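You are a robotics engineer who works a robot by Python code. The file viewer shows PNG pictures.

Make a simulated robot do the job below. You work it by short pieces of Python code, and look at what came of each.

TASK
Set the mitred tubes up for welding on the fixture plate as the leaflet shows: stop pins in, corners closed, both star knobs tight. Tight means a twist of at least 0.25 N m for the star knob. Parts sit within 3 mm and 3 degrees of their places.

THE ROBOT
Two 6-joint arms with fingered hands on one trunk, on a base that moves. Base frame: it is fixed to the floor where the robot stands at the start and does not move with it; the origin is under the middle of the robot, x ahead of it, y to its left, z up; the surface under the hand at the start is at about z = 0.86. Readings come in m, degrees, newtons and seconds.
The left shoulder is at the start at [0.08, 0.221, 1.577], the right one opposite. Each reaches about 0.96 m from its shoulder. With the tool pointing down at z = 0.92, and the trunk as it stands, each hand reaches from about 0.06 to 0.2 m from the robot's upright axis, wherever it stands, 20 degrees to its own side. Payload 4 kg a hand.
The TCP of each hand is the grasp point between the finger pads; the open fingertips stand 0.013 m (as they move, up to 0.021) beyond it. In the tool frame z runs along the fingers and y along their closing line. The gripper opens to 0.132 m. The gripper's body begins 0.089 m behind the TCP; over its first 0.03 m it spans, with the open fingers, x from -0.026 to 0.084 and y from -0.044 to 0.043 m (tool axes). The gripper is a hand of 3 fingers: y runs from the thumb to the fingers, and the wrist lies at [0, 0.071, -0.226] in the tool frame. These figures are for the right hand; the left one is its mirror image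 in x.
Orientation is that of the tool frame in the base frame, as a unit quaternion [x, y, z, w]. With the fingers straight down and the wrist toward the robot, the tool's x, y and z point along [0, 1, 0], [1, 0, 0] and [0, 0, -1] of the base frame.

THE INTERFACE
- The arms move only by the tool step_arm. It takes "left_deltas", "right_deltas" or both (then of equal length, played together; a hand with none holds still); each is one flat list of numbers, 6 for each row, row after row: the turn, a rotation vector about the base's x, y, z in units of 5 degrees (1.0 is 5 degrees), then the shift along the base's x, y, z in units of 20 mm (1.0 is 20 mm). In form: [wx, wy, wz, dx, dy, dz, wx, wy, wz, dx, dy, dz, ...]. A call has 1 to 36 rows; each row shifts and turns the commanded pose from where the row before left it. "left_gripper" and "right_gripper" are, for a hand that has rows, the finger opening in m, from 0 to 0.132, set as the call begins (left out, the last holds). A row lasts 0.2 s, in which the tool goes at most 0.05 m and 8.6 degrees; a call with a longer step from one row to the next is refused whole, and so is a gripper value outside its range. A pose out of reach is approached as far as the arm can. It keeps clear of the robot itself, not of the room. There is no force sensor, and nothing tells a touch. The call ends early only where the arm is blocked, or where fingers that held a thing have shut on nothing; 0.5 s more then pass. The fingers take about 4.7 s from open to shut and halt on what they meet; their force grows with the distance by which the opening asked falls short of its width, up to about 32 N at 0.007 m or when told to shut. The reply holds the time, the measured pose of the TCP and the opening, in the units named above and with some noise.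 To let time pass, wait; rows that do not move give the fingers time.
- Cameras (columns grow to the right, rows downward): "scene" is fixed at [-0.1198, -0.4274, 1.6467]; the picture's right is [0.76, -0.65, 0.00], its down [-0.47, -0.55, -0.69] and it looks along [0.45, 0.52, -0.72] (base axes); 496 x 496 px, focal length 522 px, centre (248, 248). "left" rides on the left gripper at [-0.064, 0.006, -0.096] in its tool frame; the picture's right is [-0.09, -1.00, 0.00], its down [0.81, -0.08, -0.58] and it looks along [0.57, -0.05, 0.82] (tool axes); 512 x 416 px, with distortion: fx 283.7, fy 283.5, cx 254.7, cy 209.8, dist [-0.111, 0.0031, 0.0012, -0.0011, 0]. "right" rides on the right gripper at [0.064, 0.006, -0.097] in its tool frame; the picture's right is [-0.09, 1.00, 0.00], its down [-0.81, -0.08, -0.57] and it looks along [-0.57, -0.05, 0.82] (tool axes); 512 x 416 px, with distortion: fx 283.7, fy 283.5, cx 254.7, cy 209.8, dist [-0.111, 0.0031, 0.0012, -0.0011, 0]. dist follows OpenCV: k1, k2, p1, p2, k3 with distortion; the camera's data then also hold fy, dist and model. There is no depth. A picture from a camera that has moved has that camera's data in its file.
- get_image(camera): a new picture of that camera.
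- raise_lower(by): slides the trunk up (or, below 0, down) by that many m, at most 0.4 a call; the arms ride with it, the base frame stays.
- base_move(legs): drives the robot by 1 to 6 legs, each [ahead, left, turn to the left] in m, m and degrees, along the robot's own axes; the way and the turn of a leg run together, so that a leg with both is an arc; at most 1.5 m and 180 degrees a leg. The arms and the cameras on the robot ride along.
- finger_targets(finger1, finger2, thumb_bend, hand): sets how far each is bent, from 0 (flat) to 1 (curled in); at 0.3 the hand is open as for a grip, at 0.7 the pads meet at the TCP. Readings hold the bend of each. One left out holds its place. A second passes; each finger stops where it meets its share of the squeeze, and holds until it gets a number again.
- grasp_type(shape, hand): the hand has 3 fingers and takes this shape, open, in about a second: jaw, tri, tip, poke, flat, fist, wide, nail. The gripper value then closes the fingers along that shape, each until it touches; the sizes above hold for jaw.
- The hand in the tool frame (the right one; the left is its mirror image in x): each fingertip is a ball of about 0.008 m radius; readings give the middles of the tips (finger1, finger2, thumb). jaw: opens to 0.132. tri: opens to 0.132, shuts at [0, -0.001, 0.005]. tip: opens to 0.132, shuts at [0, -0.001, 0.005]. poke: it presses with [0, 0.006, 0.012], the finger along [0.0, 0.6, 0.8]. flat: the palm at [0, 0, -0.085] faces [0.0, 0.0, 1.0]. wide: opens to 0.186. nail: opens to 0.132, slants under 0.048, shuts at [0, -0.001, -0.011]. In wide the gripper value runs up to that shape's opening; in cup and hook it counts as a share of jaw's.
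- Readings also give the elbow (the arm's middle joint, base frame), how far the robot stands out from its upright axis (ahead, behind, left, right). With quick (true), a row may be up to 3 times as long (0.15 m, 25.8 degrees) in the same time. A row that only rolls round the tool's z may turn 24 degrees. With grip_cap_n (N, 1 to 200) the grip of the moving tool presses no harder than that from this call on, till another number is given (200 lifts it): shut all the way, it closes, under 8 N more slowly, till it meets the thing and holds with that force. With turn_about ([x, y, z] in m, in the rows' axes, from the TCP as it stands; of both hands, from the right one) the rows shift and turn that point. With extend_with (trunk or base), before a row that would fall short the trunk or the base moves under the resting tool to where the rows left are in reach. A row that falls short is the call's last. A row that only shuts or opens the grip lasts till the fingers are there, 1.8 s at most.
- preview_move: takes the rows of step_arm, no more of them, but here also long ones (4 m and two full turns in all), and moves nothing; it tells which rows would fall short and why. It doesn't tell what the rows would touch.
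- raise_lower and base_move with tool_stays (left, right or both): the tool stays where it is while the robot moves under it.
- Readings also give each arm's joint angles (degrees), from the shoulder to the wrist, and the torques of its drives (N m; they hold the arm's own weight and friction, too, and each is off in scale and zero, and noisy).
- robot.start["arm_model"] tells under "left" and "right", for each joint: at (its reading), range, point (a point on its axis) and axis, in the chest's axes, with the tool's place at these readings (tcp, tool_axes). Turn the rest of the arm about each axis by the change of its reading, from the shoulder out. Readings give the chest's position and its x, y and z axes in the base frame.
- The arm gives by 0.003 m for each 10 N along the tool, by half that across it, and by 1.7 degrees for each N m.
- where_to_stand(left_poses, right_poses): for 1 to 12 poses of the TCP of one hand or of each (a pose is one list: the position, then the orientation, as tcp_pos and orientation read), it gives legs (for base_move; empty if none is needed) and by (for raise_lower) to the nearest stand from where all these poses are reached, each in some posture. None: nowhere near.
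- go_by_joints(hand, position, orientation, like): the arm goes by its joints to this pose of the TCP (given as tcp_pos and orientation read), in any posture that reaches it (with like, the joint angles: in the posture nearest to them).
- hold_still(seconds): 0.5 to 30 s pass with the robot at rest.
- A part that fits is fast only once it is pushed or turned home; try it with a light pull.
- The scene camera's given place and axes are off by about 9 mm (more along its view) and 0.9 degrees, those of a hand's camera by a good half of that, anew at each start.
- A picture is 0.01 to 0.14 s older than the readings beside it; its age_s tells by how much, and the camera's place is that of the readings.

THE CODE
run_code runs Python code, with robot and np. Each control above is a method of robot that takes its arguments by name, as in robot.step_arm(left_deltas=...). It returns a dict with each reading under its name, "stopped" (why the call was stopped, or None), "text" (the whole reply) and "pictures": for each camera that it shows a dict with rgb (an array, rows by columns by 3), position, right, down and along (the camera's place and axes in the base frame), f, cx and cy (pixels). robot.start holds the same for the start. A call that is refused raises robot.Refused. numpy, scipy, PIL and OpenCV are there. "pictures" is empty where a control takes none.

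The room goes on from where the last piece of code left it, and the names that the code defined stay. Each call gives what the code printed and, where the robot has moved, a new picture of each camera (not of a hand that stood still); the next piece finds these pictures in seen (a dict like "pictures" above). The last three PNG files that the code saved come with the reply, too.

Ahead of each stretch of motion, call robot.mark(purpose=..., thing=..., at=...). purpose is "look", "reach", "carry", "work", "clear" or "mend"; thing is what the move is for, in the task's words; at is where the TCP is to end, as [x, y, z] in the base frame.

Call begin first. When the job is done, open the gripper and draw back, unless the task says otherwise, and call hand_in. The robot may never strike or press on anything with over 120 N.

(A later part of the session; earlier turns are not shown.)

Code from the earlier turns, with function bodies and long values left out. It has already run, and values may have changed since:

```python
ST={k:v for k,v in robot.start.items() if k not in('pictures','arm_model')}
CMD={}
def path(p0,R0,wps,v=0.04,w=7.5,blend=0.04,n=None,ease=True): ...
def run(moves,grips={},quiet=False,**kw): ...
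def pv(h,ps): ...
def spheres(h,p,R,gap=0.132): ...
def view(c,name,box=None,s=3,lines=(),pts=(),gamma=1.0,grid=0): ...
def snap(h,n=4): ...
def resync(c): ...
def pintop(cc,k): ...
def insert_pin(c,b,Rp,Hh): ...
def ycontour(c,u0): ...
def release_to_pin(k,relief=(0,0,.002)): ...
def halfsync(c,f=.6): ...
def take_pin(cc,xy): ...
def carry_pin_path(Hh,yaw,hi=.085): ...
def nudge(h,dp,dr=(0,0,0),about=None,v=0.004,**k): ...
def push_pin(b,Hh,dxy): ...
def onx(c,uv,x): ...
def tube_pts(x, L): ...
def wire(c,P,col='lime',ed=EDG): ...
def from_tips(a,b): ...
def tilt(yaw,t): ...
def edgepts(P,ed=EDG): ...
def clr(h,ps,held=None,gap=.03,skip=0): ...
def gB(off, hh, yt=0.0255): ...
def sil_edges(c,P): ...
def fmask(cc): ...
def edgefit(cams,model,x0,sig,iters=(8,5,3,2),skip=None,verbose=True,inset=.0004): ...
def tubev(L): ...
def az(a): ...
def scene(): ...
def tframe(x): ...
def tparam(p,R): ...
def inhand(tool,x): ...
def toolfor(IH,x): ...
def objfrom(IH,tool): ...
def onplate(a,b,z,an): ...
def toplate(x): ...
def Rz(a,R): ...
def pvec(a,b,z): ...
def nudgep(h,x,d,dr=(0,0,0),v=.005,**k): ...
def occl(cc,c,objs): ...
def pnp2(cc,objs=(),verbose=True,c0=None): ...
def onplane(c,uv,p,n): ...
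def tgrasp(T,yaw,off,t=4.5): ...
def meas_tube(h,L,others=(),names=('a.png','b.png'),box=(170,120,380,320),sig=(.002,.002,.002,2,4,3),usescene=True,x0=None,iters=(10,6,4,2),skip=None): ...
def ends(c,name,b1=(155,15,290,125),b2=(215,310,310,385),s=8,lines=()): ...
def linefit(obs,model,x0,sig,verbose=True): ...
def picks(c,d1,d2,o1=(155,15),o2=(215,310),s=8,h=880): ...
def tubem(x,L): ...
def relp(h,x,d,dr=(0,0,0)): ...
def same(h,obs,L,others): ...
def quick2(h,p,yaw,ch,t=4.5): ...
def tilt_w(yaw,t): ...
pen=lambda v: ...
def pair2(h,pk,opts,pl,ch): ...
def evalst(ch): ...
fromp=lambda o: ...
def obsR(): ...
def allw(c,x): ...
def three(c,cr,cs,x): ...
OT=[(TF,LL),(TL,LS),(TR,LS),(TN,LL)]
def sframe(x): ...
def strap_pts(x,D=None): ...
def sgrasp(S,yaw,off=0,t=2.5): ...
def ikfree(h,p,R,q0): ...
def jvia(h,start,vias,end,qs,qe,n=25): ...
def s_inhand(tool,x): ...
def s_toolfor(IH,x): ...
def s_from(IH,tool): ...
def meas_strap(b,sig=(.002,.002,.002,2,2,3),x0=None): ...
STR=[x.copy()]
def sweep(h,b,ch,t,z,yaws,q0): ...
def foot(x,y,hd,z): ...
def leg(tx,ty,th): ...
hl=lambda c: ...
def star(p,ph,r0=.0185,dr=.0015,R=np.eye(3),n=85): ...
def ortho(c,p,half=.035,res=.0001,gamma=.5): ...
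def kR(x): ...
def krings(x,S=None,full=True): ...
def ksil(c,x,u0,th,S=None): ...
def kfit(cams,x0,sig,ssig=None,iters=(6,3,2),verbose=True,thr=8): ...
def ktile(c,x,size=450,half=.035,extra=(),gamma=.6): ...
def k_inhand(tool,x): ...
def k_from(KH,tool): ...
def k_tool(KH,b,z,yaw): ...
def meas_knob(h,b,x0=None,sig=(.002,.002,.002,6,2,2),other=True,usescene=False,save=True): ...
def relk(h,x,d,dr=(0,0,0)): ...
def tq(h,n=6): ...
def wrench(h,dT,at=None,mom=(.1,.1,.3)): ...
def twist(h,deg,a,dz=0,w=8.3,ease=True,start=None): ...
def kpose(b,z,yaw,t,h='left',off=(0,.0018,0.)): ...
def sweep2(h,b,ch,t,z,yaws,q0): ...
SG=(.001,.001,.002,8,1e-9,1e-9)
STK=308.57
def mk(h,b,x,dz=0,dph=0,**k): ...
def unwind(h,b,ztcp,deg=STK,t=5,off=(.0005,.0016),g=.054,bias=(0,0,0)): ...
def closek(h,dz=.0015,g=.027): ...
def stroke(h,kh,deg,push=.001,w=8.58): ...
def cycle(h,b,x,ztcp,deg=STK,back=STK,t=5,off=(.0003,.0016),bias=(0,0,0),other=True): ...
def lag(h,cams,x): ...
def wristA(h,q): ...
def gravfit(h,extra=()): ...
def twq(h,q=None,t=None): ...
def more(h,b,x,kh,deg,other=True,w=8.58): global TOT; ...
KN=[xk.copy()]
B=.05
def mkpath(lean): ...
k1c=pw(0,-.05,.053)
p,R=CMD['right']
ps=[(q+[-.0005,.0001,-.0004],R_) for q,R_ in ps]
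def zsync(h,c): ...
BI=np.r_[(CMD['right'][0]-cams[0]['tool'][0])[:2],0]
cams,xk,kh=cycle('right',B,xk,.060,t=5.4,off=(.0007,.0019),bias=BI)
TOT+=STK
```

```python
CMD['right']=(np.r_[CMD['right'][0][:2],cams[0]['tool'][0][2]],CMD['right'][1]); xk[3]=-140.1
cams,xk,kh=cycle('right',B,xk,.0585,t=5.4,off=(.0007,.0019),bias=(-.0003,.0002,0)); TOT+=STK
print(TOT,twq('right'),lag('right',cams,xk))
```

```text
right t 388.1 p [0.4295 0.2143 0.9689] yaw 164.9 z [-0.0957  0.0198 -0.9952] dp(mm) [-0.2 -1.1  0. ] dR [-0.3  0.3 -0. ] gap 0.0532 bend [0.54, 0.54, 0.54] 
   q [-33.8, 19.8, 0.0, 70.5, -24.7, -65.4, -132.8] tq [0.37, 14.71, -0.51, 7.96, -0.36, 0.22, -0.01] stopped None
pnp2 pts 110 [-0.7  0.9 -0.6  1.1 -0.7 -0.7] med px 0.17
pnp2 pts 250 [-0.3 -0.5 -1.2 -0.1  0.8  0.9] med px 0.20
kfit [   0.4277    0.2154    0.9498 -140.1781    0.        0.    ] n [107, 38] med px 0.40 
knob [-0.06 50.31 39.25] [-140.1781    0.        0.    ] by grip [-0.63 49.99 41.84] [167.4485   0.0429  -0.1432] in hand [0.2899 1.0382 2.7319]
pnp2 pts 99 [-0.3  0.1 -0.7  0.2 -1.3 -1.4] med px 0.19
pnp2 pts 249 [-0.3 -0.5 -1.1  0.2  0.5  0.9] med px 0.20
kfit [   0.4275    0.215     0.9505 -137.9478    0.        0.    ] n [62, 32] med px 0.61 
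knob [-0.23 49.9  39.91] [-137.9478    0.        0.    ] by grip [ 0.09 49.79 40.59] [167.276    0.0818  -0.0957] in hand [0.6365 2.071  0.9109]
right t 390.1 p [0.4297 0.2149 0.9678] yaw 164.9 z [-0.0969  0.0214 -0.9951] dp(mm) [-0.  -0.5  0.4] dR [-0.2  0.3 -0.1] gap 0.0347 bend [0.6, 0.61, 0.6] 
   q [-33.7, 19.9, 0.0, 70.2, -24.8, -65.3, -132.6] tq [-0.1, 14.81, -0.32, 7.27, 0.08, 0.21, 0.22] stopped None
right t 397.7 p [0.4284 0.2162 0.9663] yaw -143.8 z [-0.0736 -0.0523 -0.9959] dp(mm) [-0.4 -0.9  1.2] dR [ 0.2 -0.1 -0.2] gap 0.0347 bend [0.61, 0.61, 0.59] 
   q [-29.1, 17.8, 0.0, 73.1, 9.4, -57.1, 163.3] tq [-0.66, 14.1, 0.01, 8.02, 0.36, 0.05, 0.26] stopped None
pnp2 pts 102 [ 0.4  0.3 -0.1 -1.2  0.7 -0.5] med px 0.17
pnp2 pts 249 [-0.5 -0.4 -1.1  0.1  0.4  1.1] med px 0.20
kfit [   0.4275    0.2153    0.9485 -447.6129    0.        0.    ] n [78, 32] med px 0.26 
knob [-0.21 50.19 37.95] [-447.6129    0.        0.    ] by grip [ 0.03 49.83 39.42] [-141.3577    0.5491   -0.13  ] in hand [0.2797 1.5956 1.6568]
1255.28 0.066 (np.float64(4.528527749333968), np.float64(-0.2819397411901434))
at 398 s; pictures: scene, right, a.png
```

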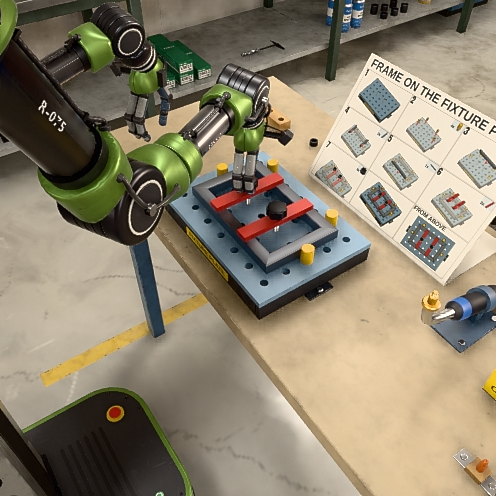

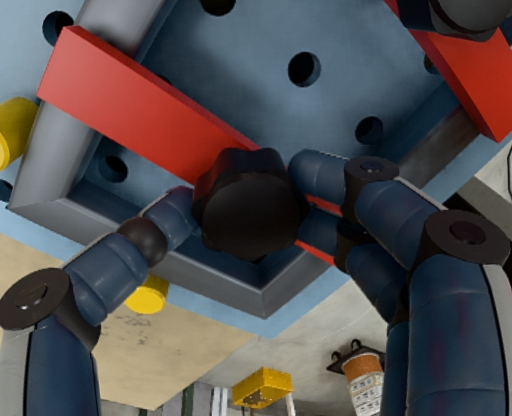

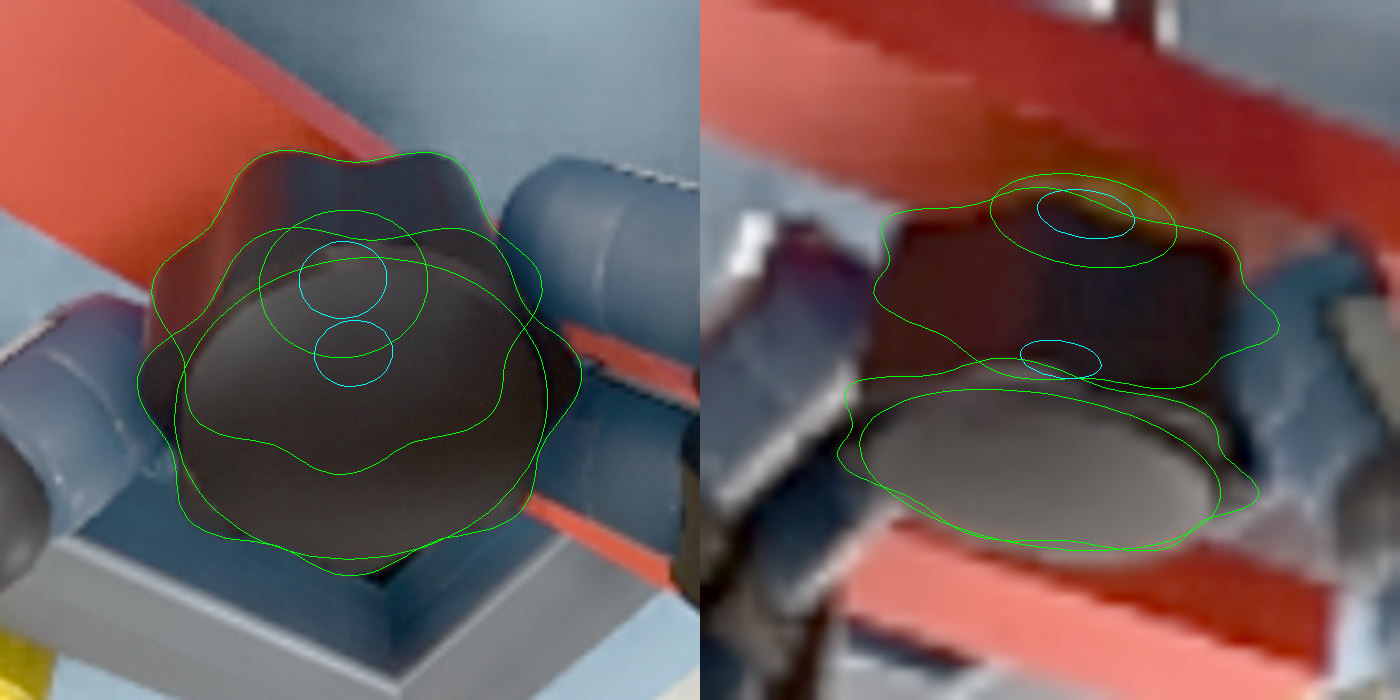

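```python
CMD['right']=(np.r_[CMD['right'][0][:2],cams[0]['tool'][0][2]],CMD['right'][1]); xk[3]=-139.1
unwind('right',B,.058,STK,5.4,(.0005,.0019),bias=(0,.0003,0))
cams,xk=mk('right',B,xk); kh=k_inhand(cams[0]['tool'],xk)[0]; print(lag('right',cams,xk))
assert abs(kh[0]-.0005)<.002 and abs(kh[1]-.0019)<.002
p,R=twist('right',3,CMD['right'][0]+CMD['right'][1]@kh,ease=False)[-1]
run({'right':[(p,R)]*3+[(p-[0,0,.0009],R),(p-[0,0,.0015],R)]},{'right':.027})
cams,xk=mk('right',B,xk); kh=k_inhand(cams[0]['tool'],xk)[0]; l0=lag('right',cams,xk)[0]
stroke('right',kh,205); TOT=1253+205
cams,xk=mk('right',B,xk,-.00085,-205); tw=twq('right'); l=lag('right',cams,xk); print(TOT,tw,l0,l)
while tw<.27 and l[0]-l0<2.5 and ST['right_joint angles'][6]<135:
    cams,xk,tw,l=more('right',B,xk,kh,24)
```

```text
right t 407.4 p [0.4301 0.2161 0.9696] yaw 164.8 z [-0.0937  0.0239 -0.9953] dp(mm) [0.1 0.8 1.2] dR [-0.   0.2 -0.2] gap 0.0532 bend [0.54, 0.54, 0.54] 
   q [-33.6, 19.8, 0.0, 70.4, -24.6, -65.1, -132.7] tq [0.05, 15.38, -0.14, 7.48, -0.41, 0.17, 0.09] stopped None
pnp2 pts 105 [-0.1 -0.6 -1.1  0.8 -1.6  0.2] med px 0.21
pnp2 pts 247 [-0.2 -0.4 -1.1 -0.3  0.7  0.7] med px 0.21
kfit [   0.4277    0.2155    0.9483 -139.2565    0.        0.    ] n [110, 29] med px 0.29 
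knob [-0.03 50.44 37.77] [-139.2565    0.        0.    ] by grip [ 0.49 50.42 41.72] [167.327    0.2838  -0.2871] in hand [0.7541 1.9465 4.187 ]
(np.float64(4.3148841770506365), np.float64(-0.1682183268995061))
right t 408.6 p [0.4309 0.2142 0.967 ] yaw 167.7 z [-0.0943  0.0215 -0.9953] dp(mm) [ 1.  -1.2  0.1] dR [ 0.1  0.1 -0.3] gap 0.0361 bend [0.6, 0.6, 0.6] 
   q [-33.3, 19.6, 0.0, 70.6, -23.1, -63.8, -135.9] tq [0.94, 15.02, -0.38, 8.31, -0.82, 0.07, -0.16] stopped None
pnp2 pts 103 [-0.4  0.9 -0.1  1.3 -0.9 -0.1] med px 0.19
pnp2 pts 249 [-0.4 -0.4 -1.2 -0.5  0.7  1. ] med px 0.21
kfit [   0.4275    0.2153    0.9485 -138.6302    0.        0.    ] n [55, 28] med px 0.37 
knob [-0.21 50.23 37.96] [-138.6302    0.        0.    ] by grip [ 1.01 50.19 40.15] [170.2303   0.4319  -0.258 ] in hand [0.7771 2.8091 2.5015]
right t 414.0 p [0.4247 0.2163 0.9662] yaw -37.1 z [ 0.0776 -0.0618 -0.9951] dp(mm) [ 0.8 -0.2  1.2] dR [-0.3 -0.1 -0.1] gap 0.0359 bend [0.6, 0.6, 0.6] 
   q [-26.3, 31.2, 0.0, 52.3, 28.7, -102.4, 57.9] tq [-1.41, 14.22, -0.24, 5.47, 1.16, -1.61, 0.33] stopped None
pnp2 pts 133 [-0.2 -0.4 -0.3  1.5  1.  -1.2] med px 0.18
pnp2 pts 248 [-0.3 -0.2 -0.9 -0.5  0.8  0.6] med px 0.20
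kfit [   0.4277    0.2149    0.948  -343.1243    0.        0.    ] n [55, 25] med px 0.36 
knob [-0.05 49.84 37.48] [-343.1243    0.        0.    ] by grip [-1.63 50.36 39.17] [-34.6416  -0.2514   0.3572] in hand [1.0473 3.2614 2.0396]
1458 0.064 1.9412122145282993 (np.float64(2.4470999300170675), np.float64(-0.1299630709496853))
pnp2 pts 168 [ 0.1  0.4 -1.8 -0.   0.6 -0.3] med px 0.16
pnp2 pts 250 [-0.4 -0.4 -1.  -0.5  0.6  0.6] med px 0.20
kfit [   0.4274    0.2148    0.9472 -366.947     0.        0.    ] n [66, 29] med px 0.33 
knob [-0.32 49.72 36.63] [-366.947    0.       0.   ] by grip [-1.37 50.94 38.91] [-58.3394  -0.0081   0.5525] in hand [0.8336 3.1841 2.6226]
>> total 1482 yaw -61.0 twist 0.17 lag knob 2.6 hand 0.2 gap 0.0356 78.9 [-2.69, 13.39, 0.21, 5.51, 1.31, -1.16, 0.53]
pnp2 pts 114 [-0.6  0.2 -0.4 -1.2 -0.8 -0.1] med px 0.18
pnp2 pts 248 [-0.3 -0.3 -1.  -0.5  0.7  0.4] med px 0.21
kfit [   0.4274    0.2149    0.9472 -390.1105    0.        0.    ] n [69, 27] med px 0.29 
knob [-0.31 49.78 36.65] [-390.1105    0.        0.    ] by grip [-0.86 50.99 38.95] [-82.2242   0.3557   0.5789] in hand [0.992  2.8812 2.6128]
>> total 1506 yaw -85.0 twist 0.26 lag knob 3.5 hand 0.3 gap 0.0351 99.8 [-0.94, 13.09, -0.07, 6.31, 0.74, -0.97, 0.72]
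pnp2 pts 104 [-1.  -0.5 -0.8 -0.6  0.6  1.8] med px 0.19
pnp2 pts 248 [-0.3 -0.3 -0.9 -0.2  0.7  0.4] med px 0.19
kfit [   0.4273    0.2151    0.9472 -410.7763    0.        0.    ] n [71, 28] med px 0.27 
knob [-0.38 50.   36.61] [-410.7763    0.        0.    ] by grip [-0.4  51.08 39.04] [-105.4608    0.6352    0.5041] in hand [0.9368 2.6274 2.7216]
>> total 1530 yaw -109.0 twist 0.63 lag knob 6.8 hand 1.1 gap 0.0351 121.9 [-1.5, 12.16, -0.43, 6.98, 0.88, -0.62, 1.04]
at 417 s; pictures: scene, right, a.png
```

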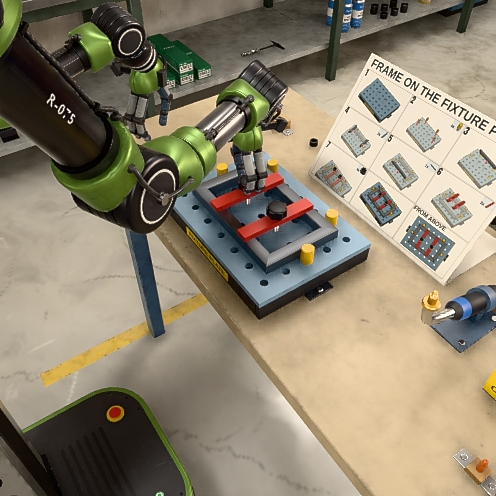

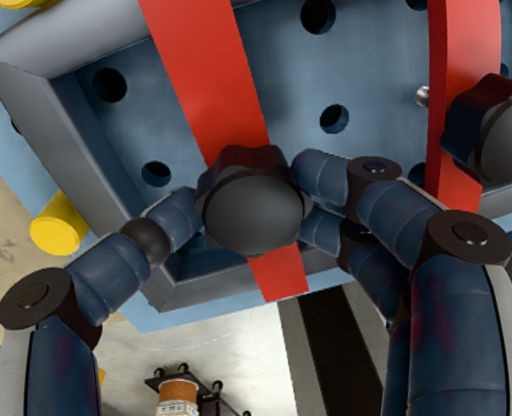

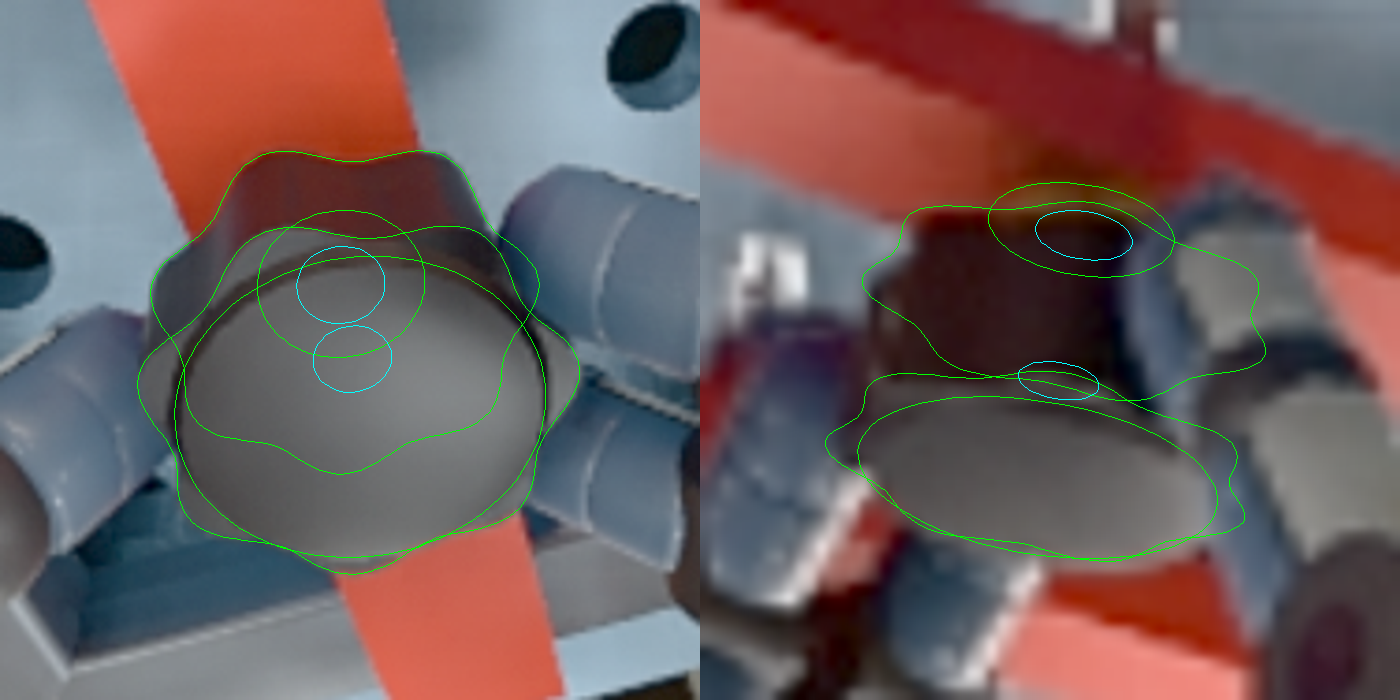

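```python
pend=np.array([.31,.0,1.10])
robot.mark(purpose='clear',thing='second star knob',at=list(pend))
p,R=CMD['right']
run({'right':[(p+[0,0,.001],R)]*3},{'right':.056})
cams,xk=mk('right',B,xk); KN.append(xk.copy()); resync(cams[0])
p,R=CMD['right']
ps=path(p,R,[(p+[0,0,.055],R),(np.array([.38,.13,1.085]),tilt(-135,4)),(pend,tilt(-160,3))],v=.03,w=7,blend=.025)
pv('right',ps); clr('right',ps,gap=.056)
print('knob 1',min(min(np.linalg.norm(c-k1c)-r-.024 for c,r in spheres('right',*b,.07)) for b in ps))
for q,R_ in ps[:6]: print(np.round(q,3))
```

```text
right t 418.4 p [0.4273 0.2174 0.9669] yaw -109.0 z [-0.0313 -0.09   -0.9955] dp(mm) [ 0.2 -1.   1.2] dR [-0.1  0.  -0. ] gap 0.055 bend [0.54, 0.54, 0.53] 
   q [-26.6, 20.5, 0.0, 69.2, 28.2, -68.9, 123.2] tq [0.29, 15.37, -0.47, 8.21, 0.08, 0.17, 0.11] stopped None
pnp2 pts 103 [-0.4  0.8 -0.2  0.5  0.1  0.5] med px 0.19
pnp2 pts 248 [-0.3 -0.3 -0.9 -0.4  0.8  0.3] med px 0.21
kfit [   0.4274    0.2151    0.9473 -410.5385    0.        0.    ] n [109, 33] med px 0.29 
knob [-0.35 49.99 36.74] [-410.5385    0.        0.    ] by grip [-1.01 51.4  40.04] [-106.4846    0.3402    0.2603] in hand [1.6361 2.7248 3.6039]
right n 13 maxerr 0.0002 min [-27.  -5.   0.  70.  14. -84. 124.] max [ -3.  21.   0. 123.  28. -71. 159.] end [ -3.  -5.   0. 123.  14. -84. 159.]
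max step (np.float64(6.209829637408635), np.float64(0.02823619135184331))
every row is in reach
right fingertips at the last pose, as now bent (base frame): [[0.28, -0.024, 1.098], [0.272, -0.001, 1.097], [0.343, 0.012, 1.095]]
{'leaf': 'hand 214@0', 'stud': 'hand 9@0', 'pin': 'hand 44@0', 'plate': 'hand 46@0', 'torch': 'hand 204@12'}
knob 1 0.01793673495538732
[0.427 0.218 0.981]
[0.426 0.218 1.006]
[0.421 0.208 1.028]
[0.411 0.188 1.044]
[0.399 0.167 1.059]
[0.388 0.146 1.074]
at 418 s; pictures: scene, right, a.png
```

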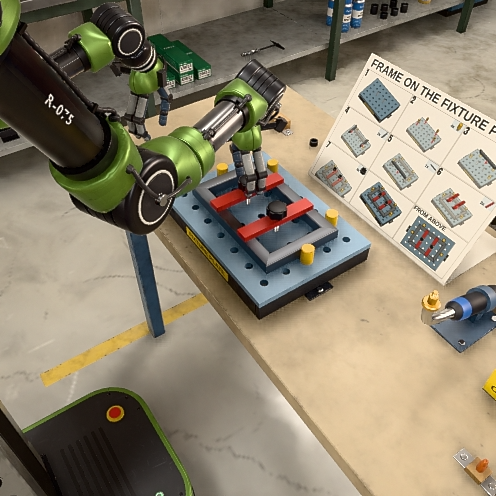

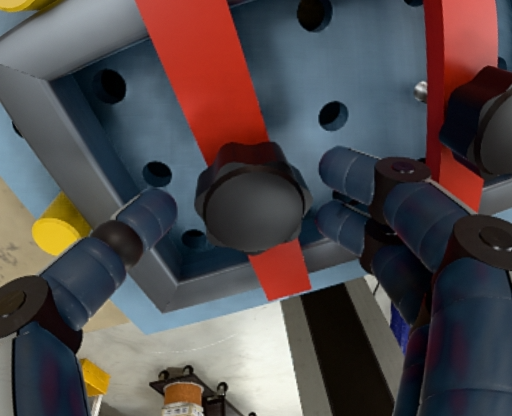

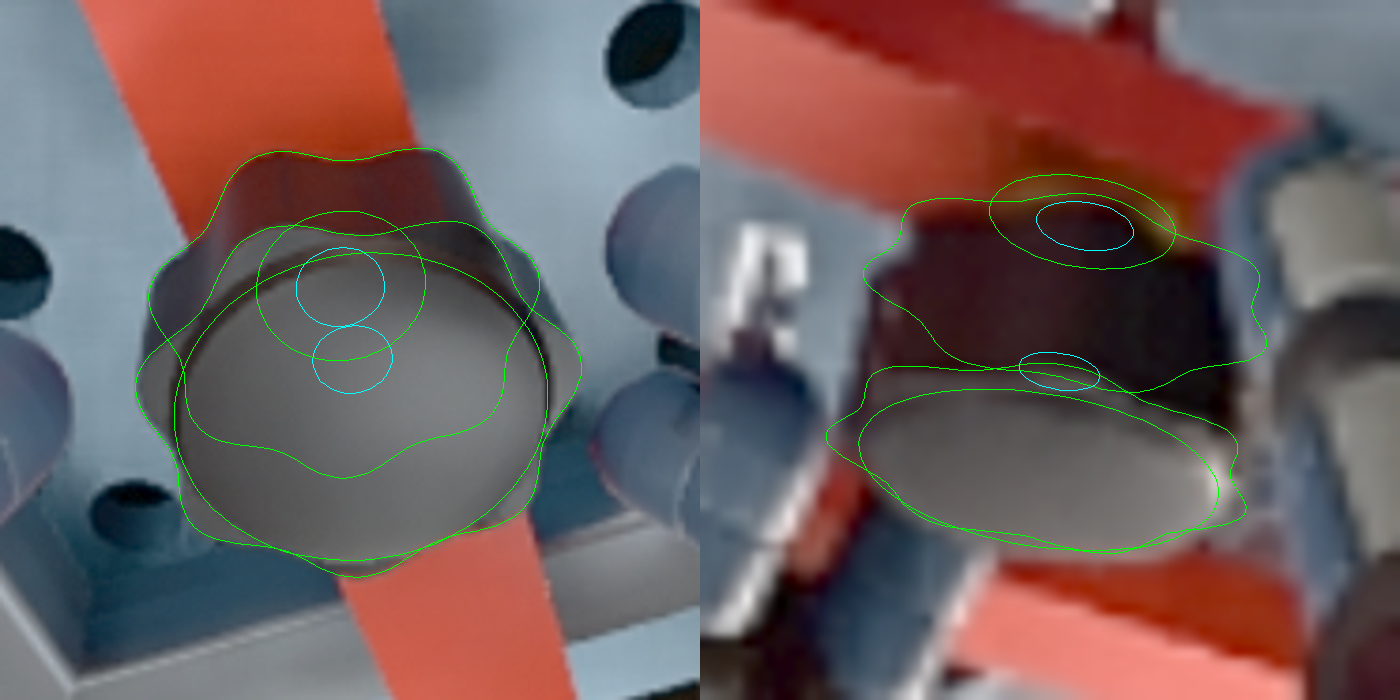

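```python
run({'right':ps},{'right':.11})
ob=[tube_pts(o,l) for o,l in OT]+[strap_pts(s) for s in STR]+[np.vstack(krings(k,None,False)) for k in KN]
cr=pnp2(snap('right'),ob); cl=pnp2(snap('left'),ob); cs=scene()
for s in STR:
    print('strap',toplate(edgefit([cr,cl],strap_pts,s,(.002,.002,.0005,2,.1,.1),iters=(4,2),verbose=False,skip=lambda c,X:np.linalg.norm(X[:2]-s[:2])<.035)))
for o,l in OT:
    x=edgefit([cr,cl],lambda x:tube_pts(x,l),o,(.002,.002,.0003,2,.1,.1)[:len(o)],iters=(3,2),verbose=False); print('tube',toplate(x),'was',toplate(o))
for k in KN:
    x=kfit([cr,cl,cs],k,SG,verbose=False); print('knob',toplate(x[:3]),x[3]-k[3])
view(cr,'a.png',None,2.5,gamma=.8); view(cl,'b.png',(60,150,420,416),3.5,gamma=.8); view(cs,'c.png',None,2.5)
```

```text
right t 421.5 p [0.3091 0.0001 1.0997] yaw -160.1 z [-0.0526 -0.0193 -0.9984] dp(mm) [-0.9  0.1 -0.3] dR [-0.1  0.2 -0.1] gap 0.1092 bend [0.37, 0.37, 0.37] 
   q [-3.4, -5.0, 0.0, 123.2, 14.0, -83.8, 159.4] tq [-0.07, 6.71, -0.52, 8.2, 0.03, 0.19, 0.11] stopped None
pnp2 pts 315 [ 0.2 -0.  -0.4  1.4  0.4  0. ] med px 0.16
pnp2 pts 247 [-0.4 -0.3 -0.6  0.2  0.5  0.6] med px 0.20
strap [ -0.89 -50.41  25.03  90.16  -0.05   0.41]
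strap [-0.29 50.88 25.13 89.92 -0.03 -0.47]
tube [73.4  -0.71 -0.21  0.01] was [74.59 -1.34  0.01  0.14]
tube [  1.45 123.82  -0.04  90.35] was [  1.25 124.85  -0.02  89.59]
tube [  -0.26 -123.88   -0.22  -90.01] was [  -0.39 -124.6     0.    -89.95]
tube [ -72.52    1.59    0.06 -180.  ] was [ -73.29    1.28    0.   -179.95]
knob [ -0.05 -49.85  37.53] -1.2368820076997622
knob [ 0.19 50.17 37.27] -0.6772586835741095
at 421 s; pictures: scene, right, a.png, b.png, c.png
```

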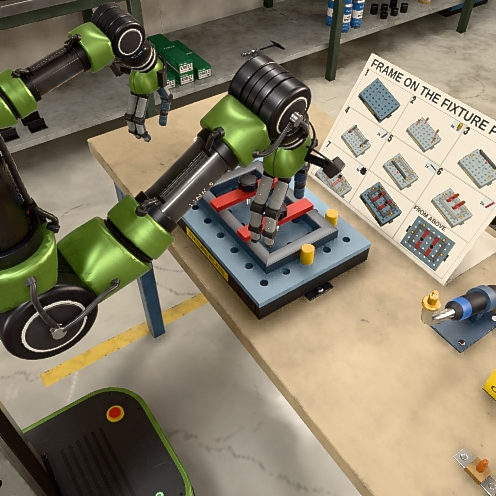

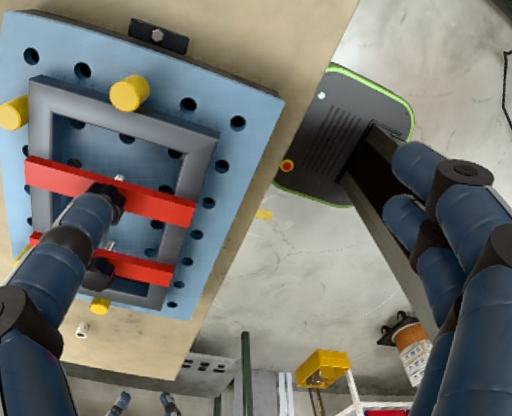

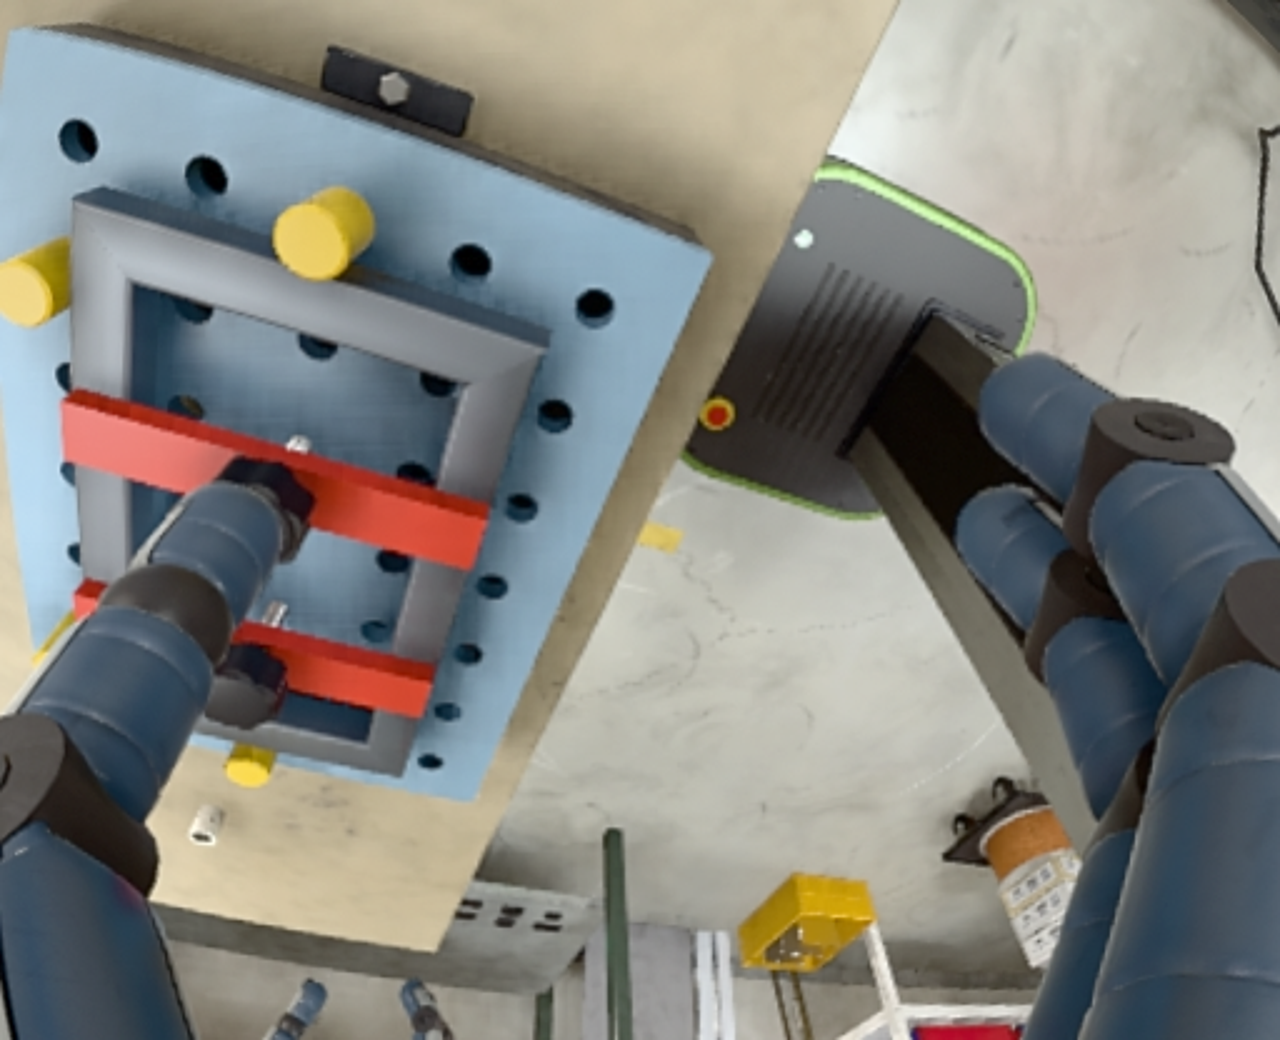

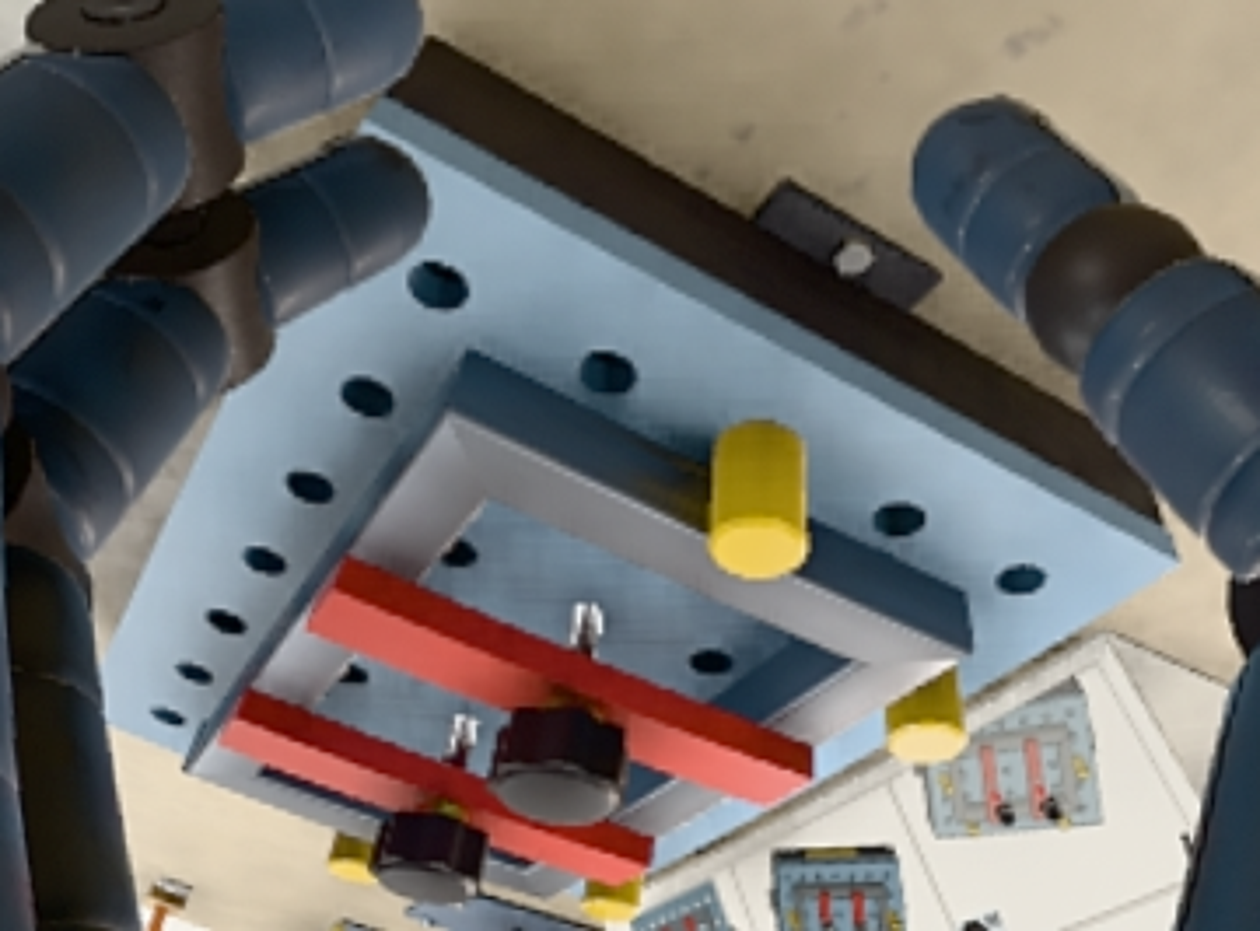

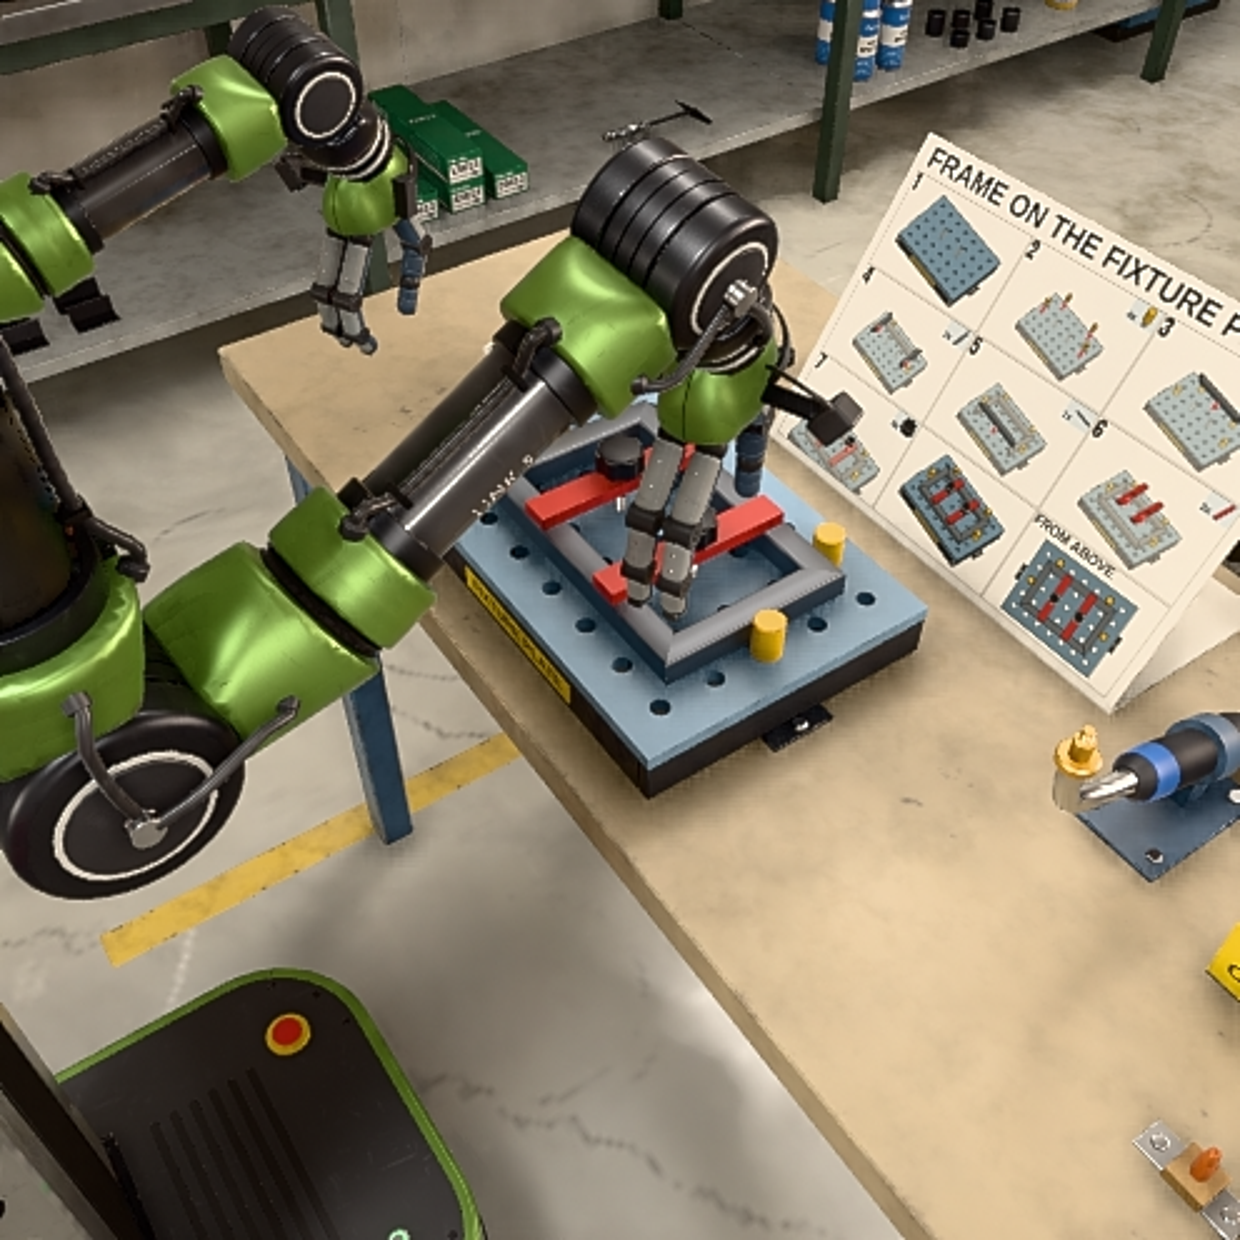

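Request:
hand_in()

```text
Handed in.
```

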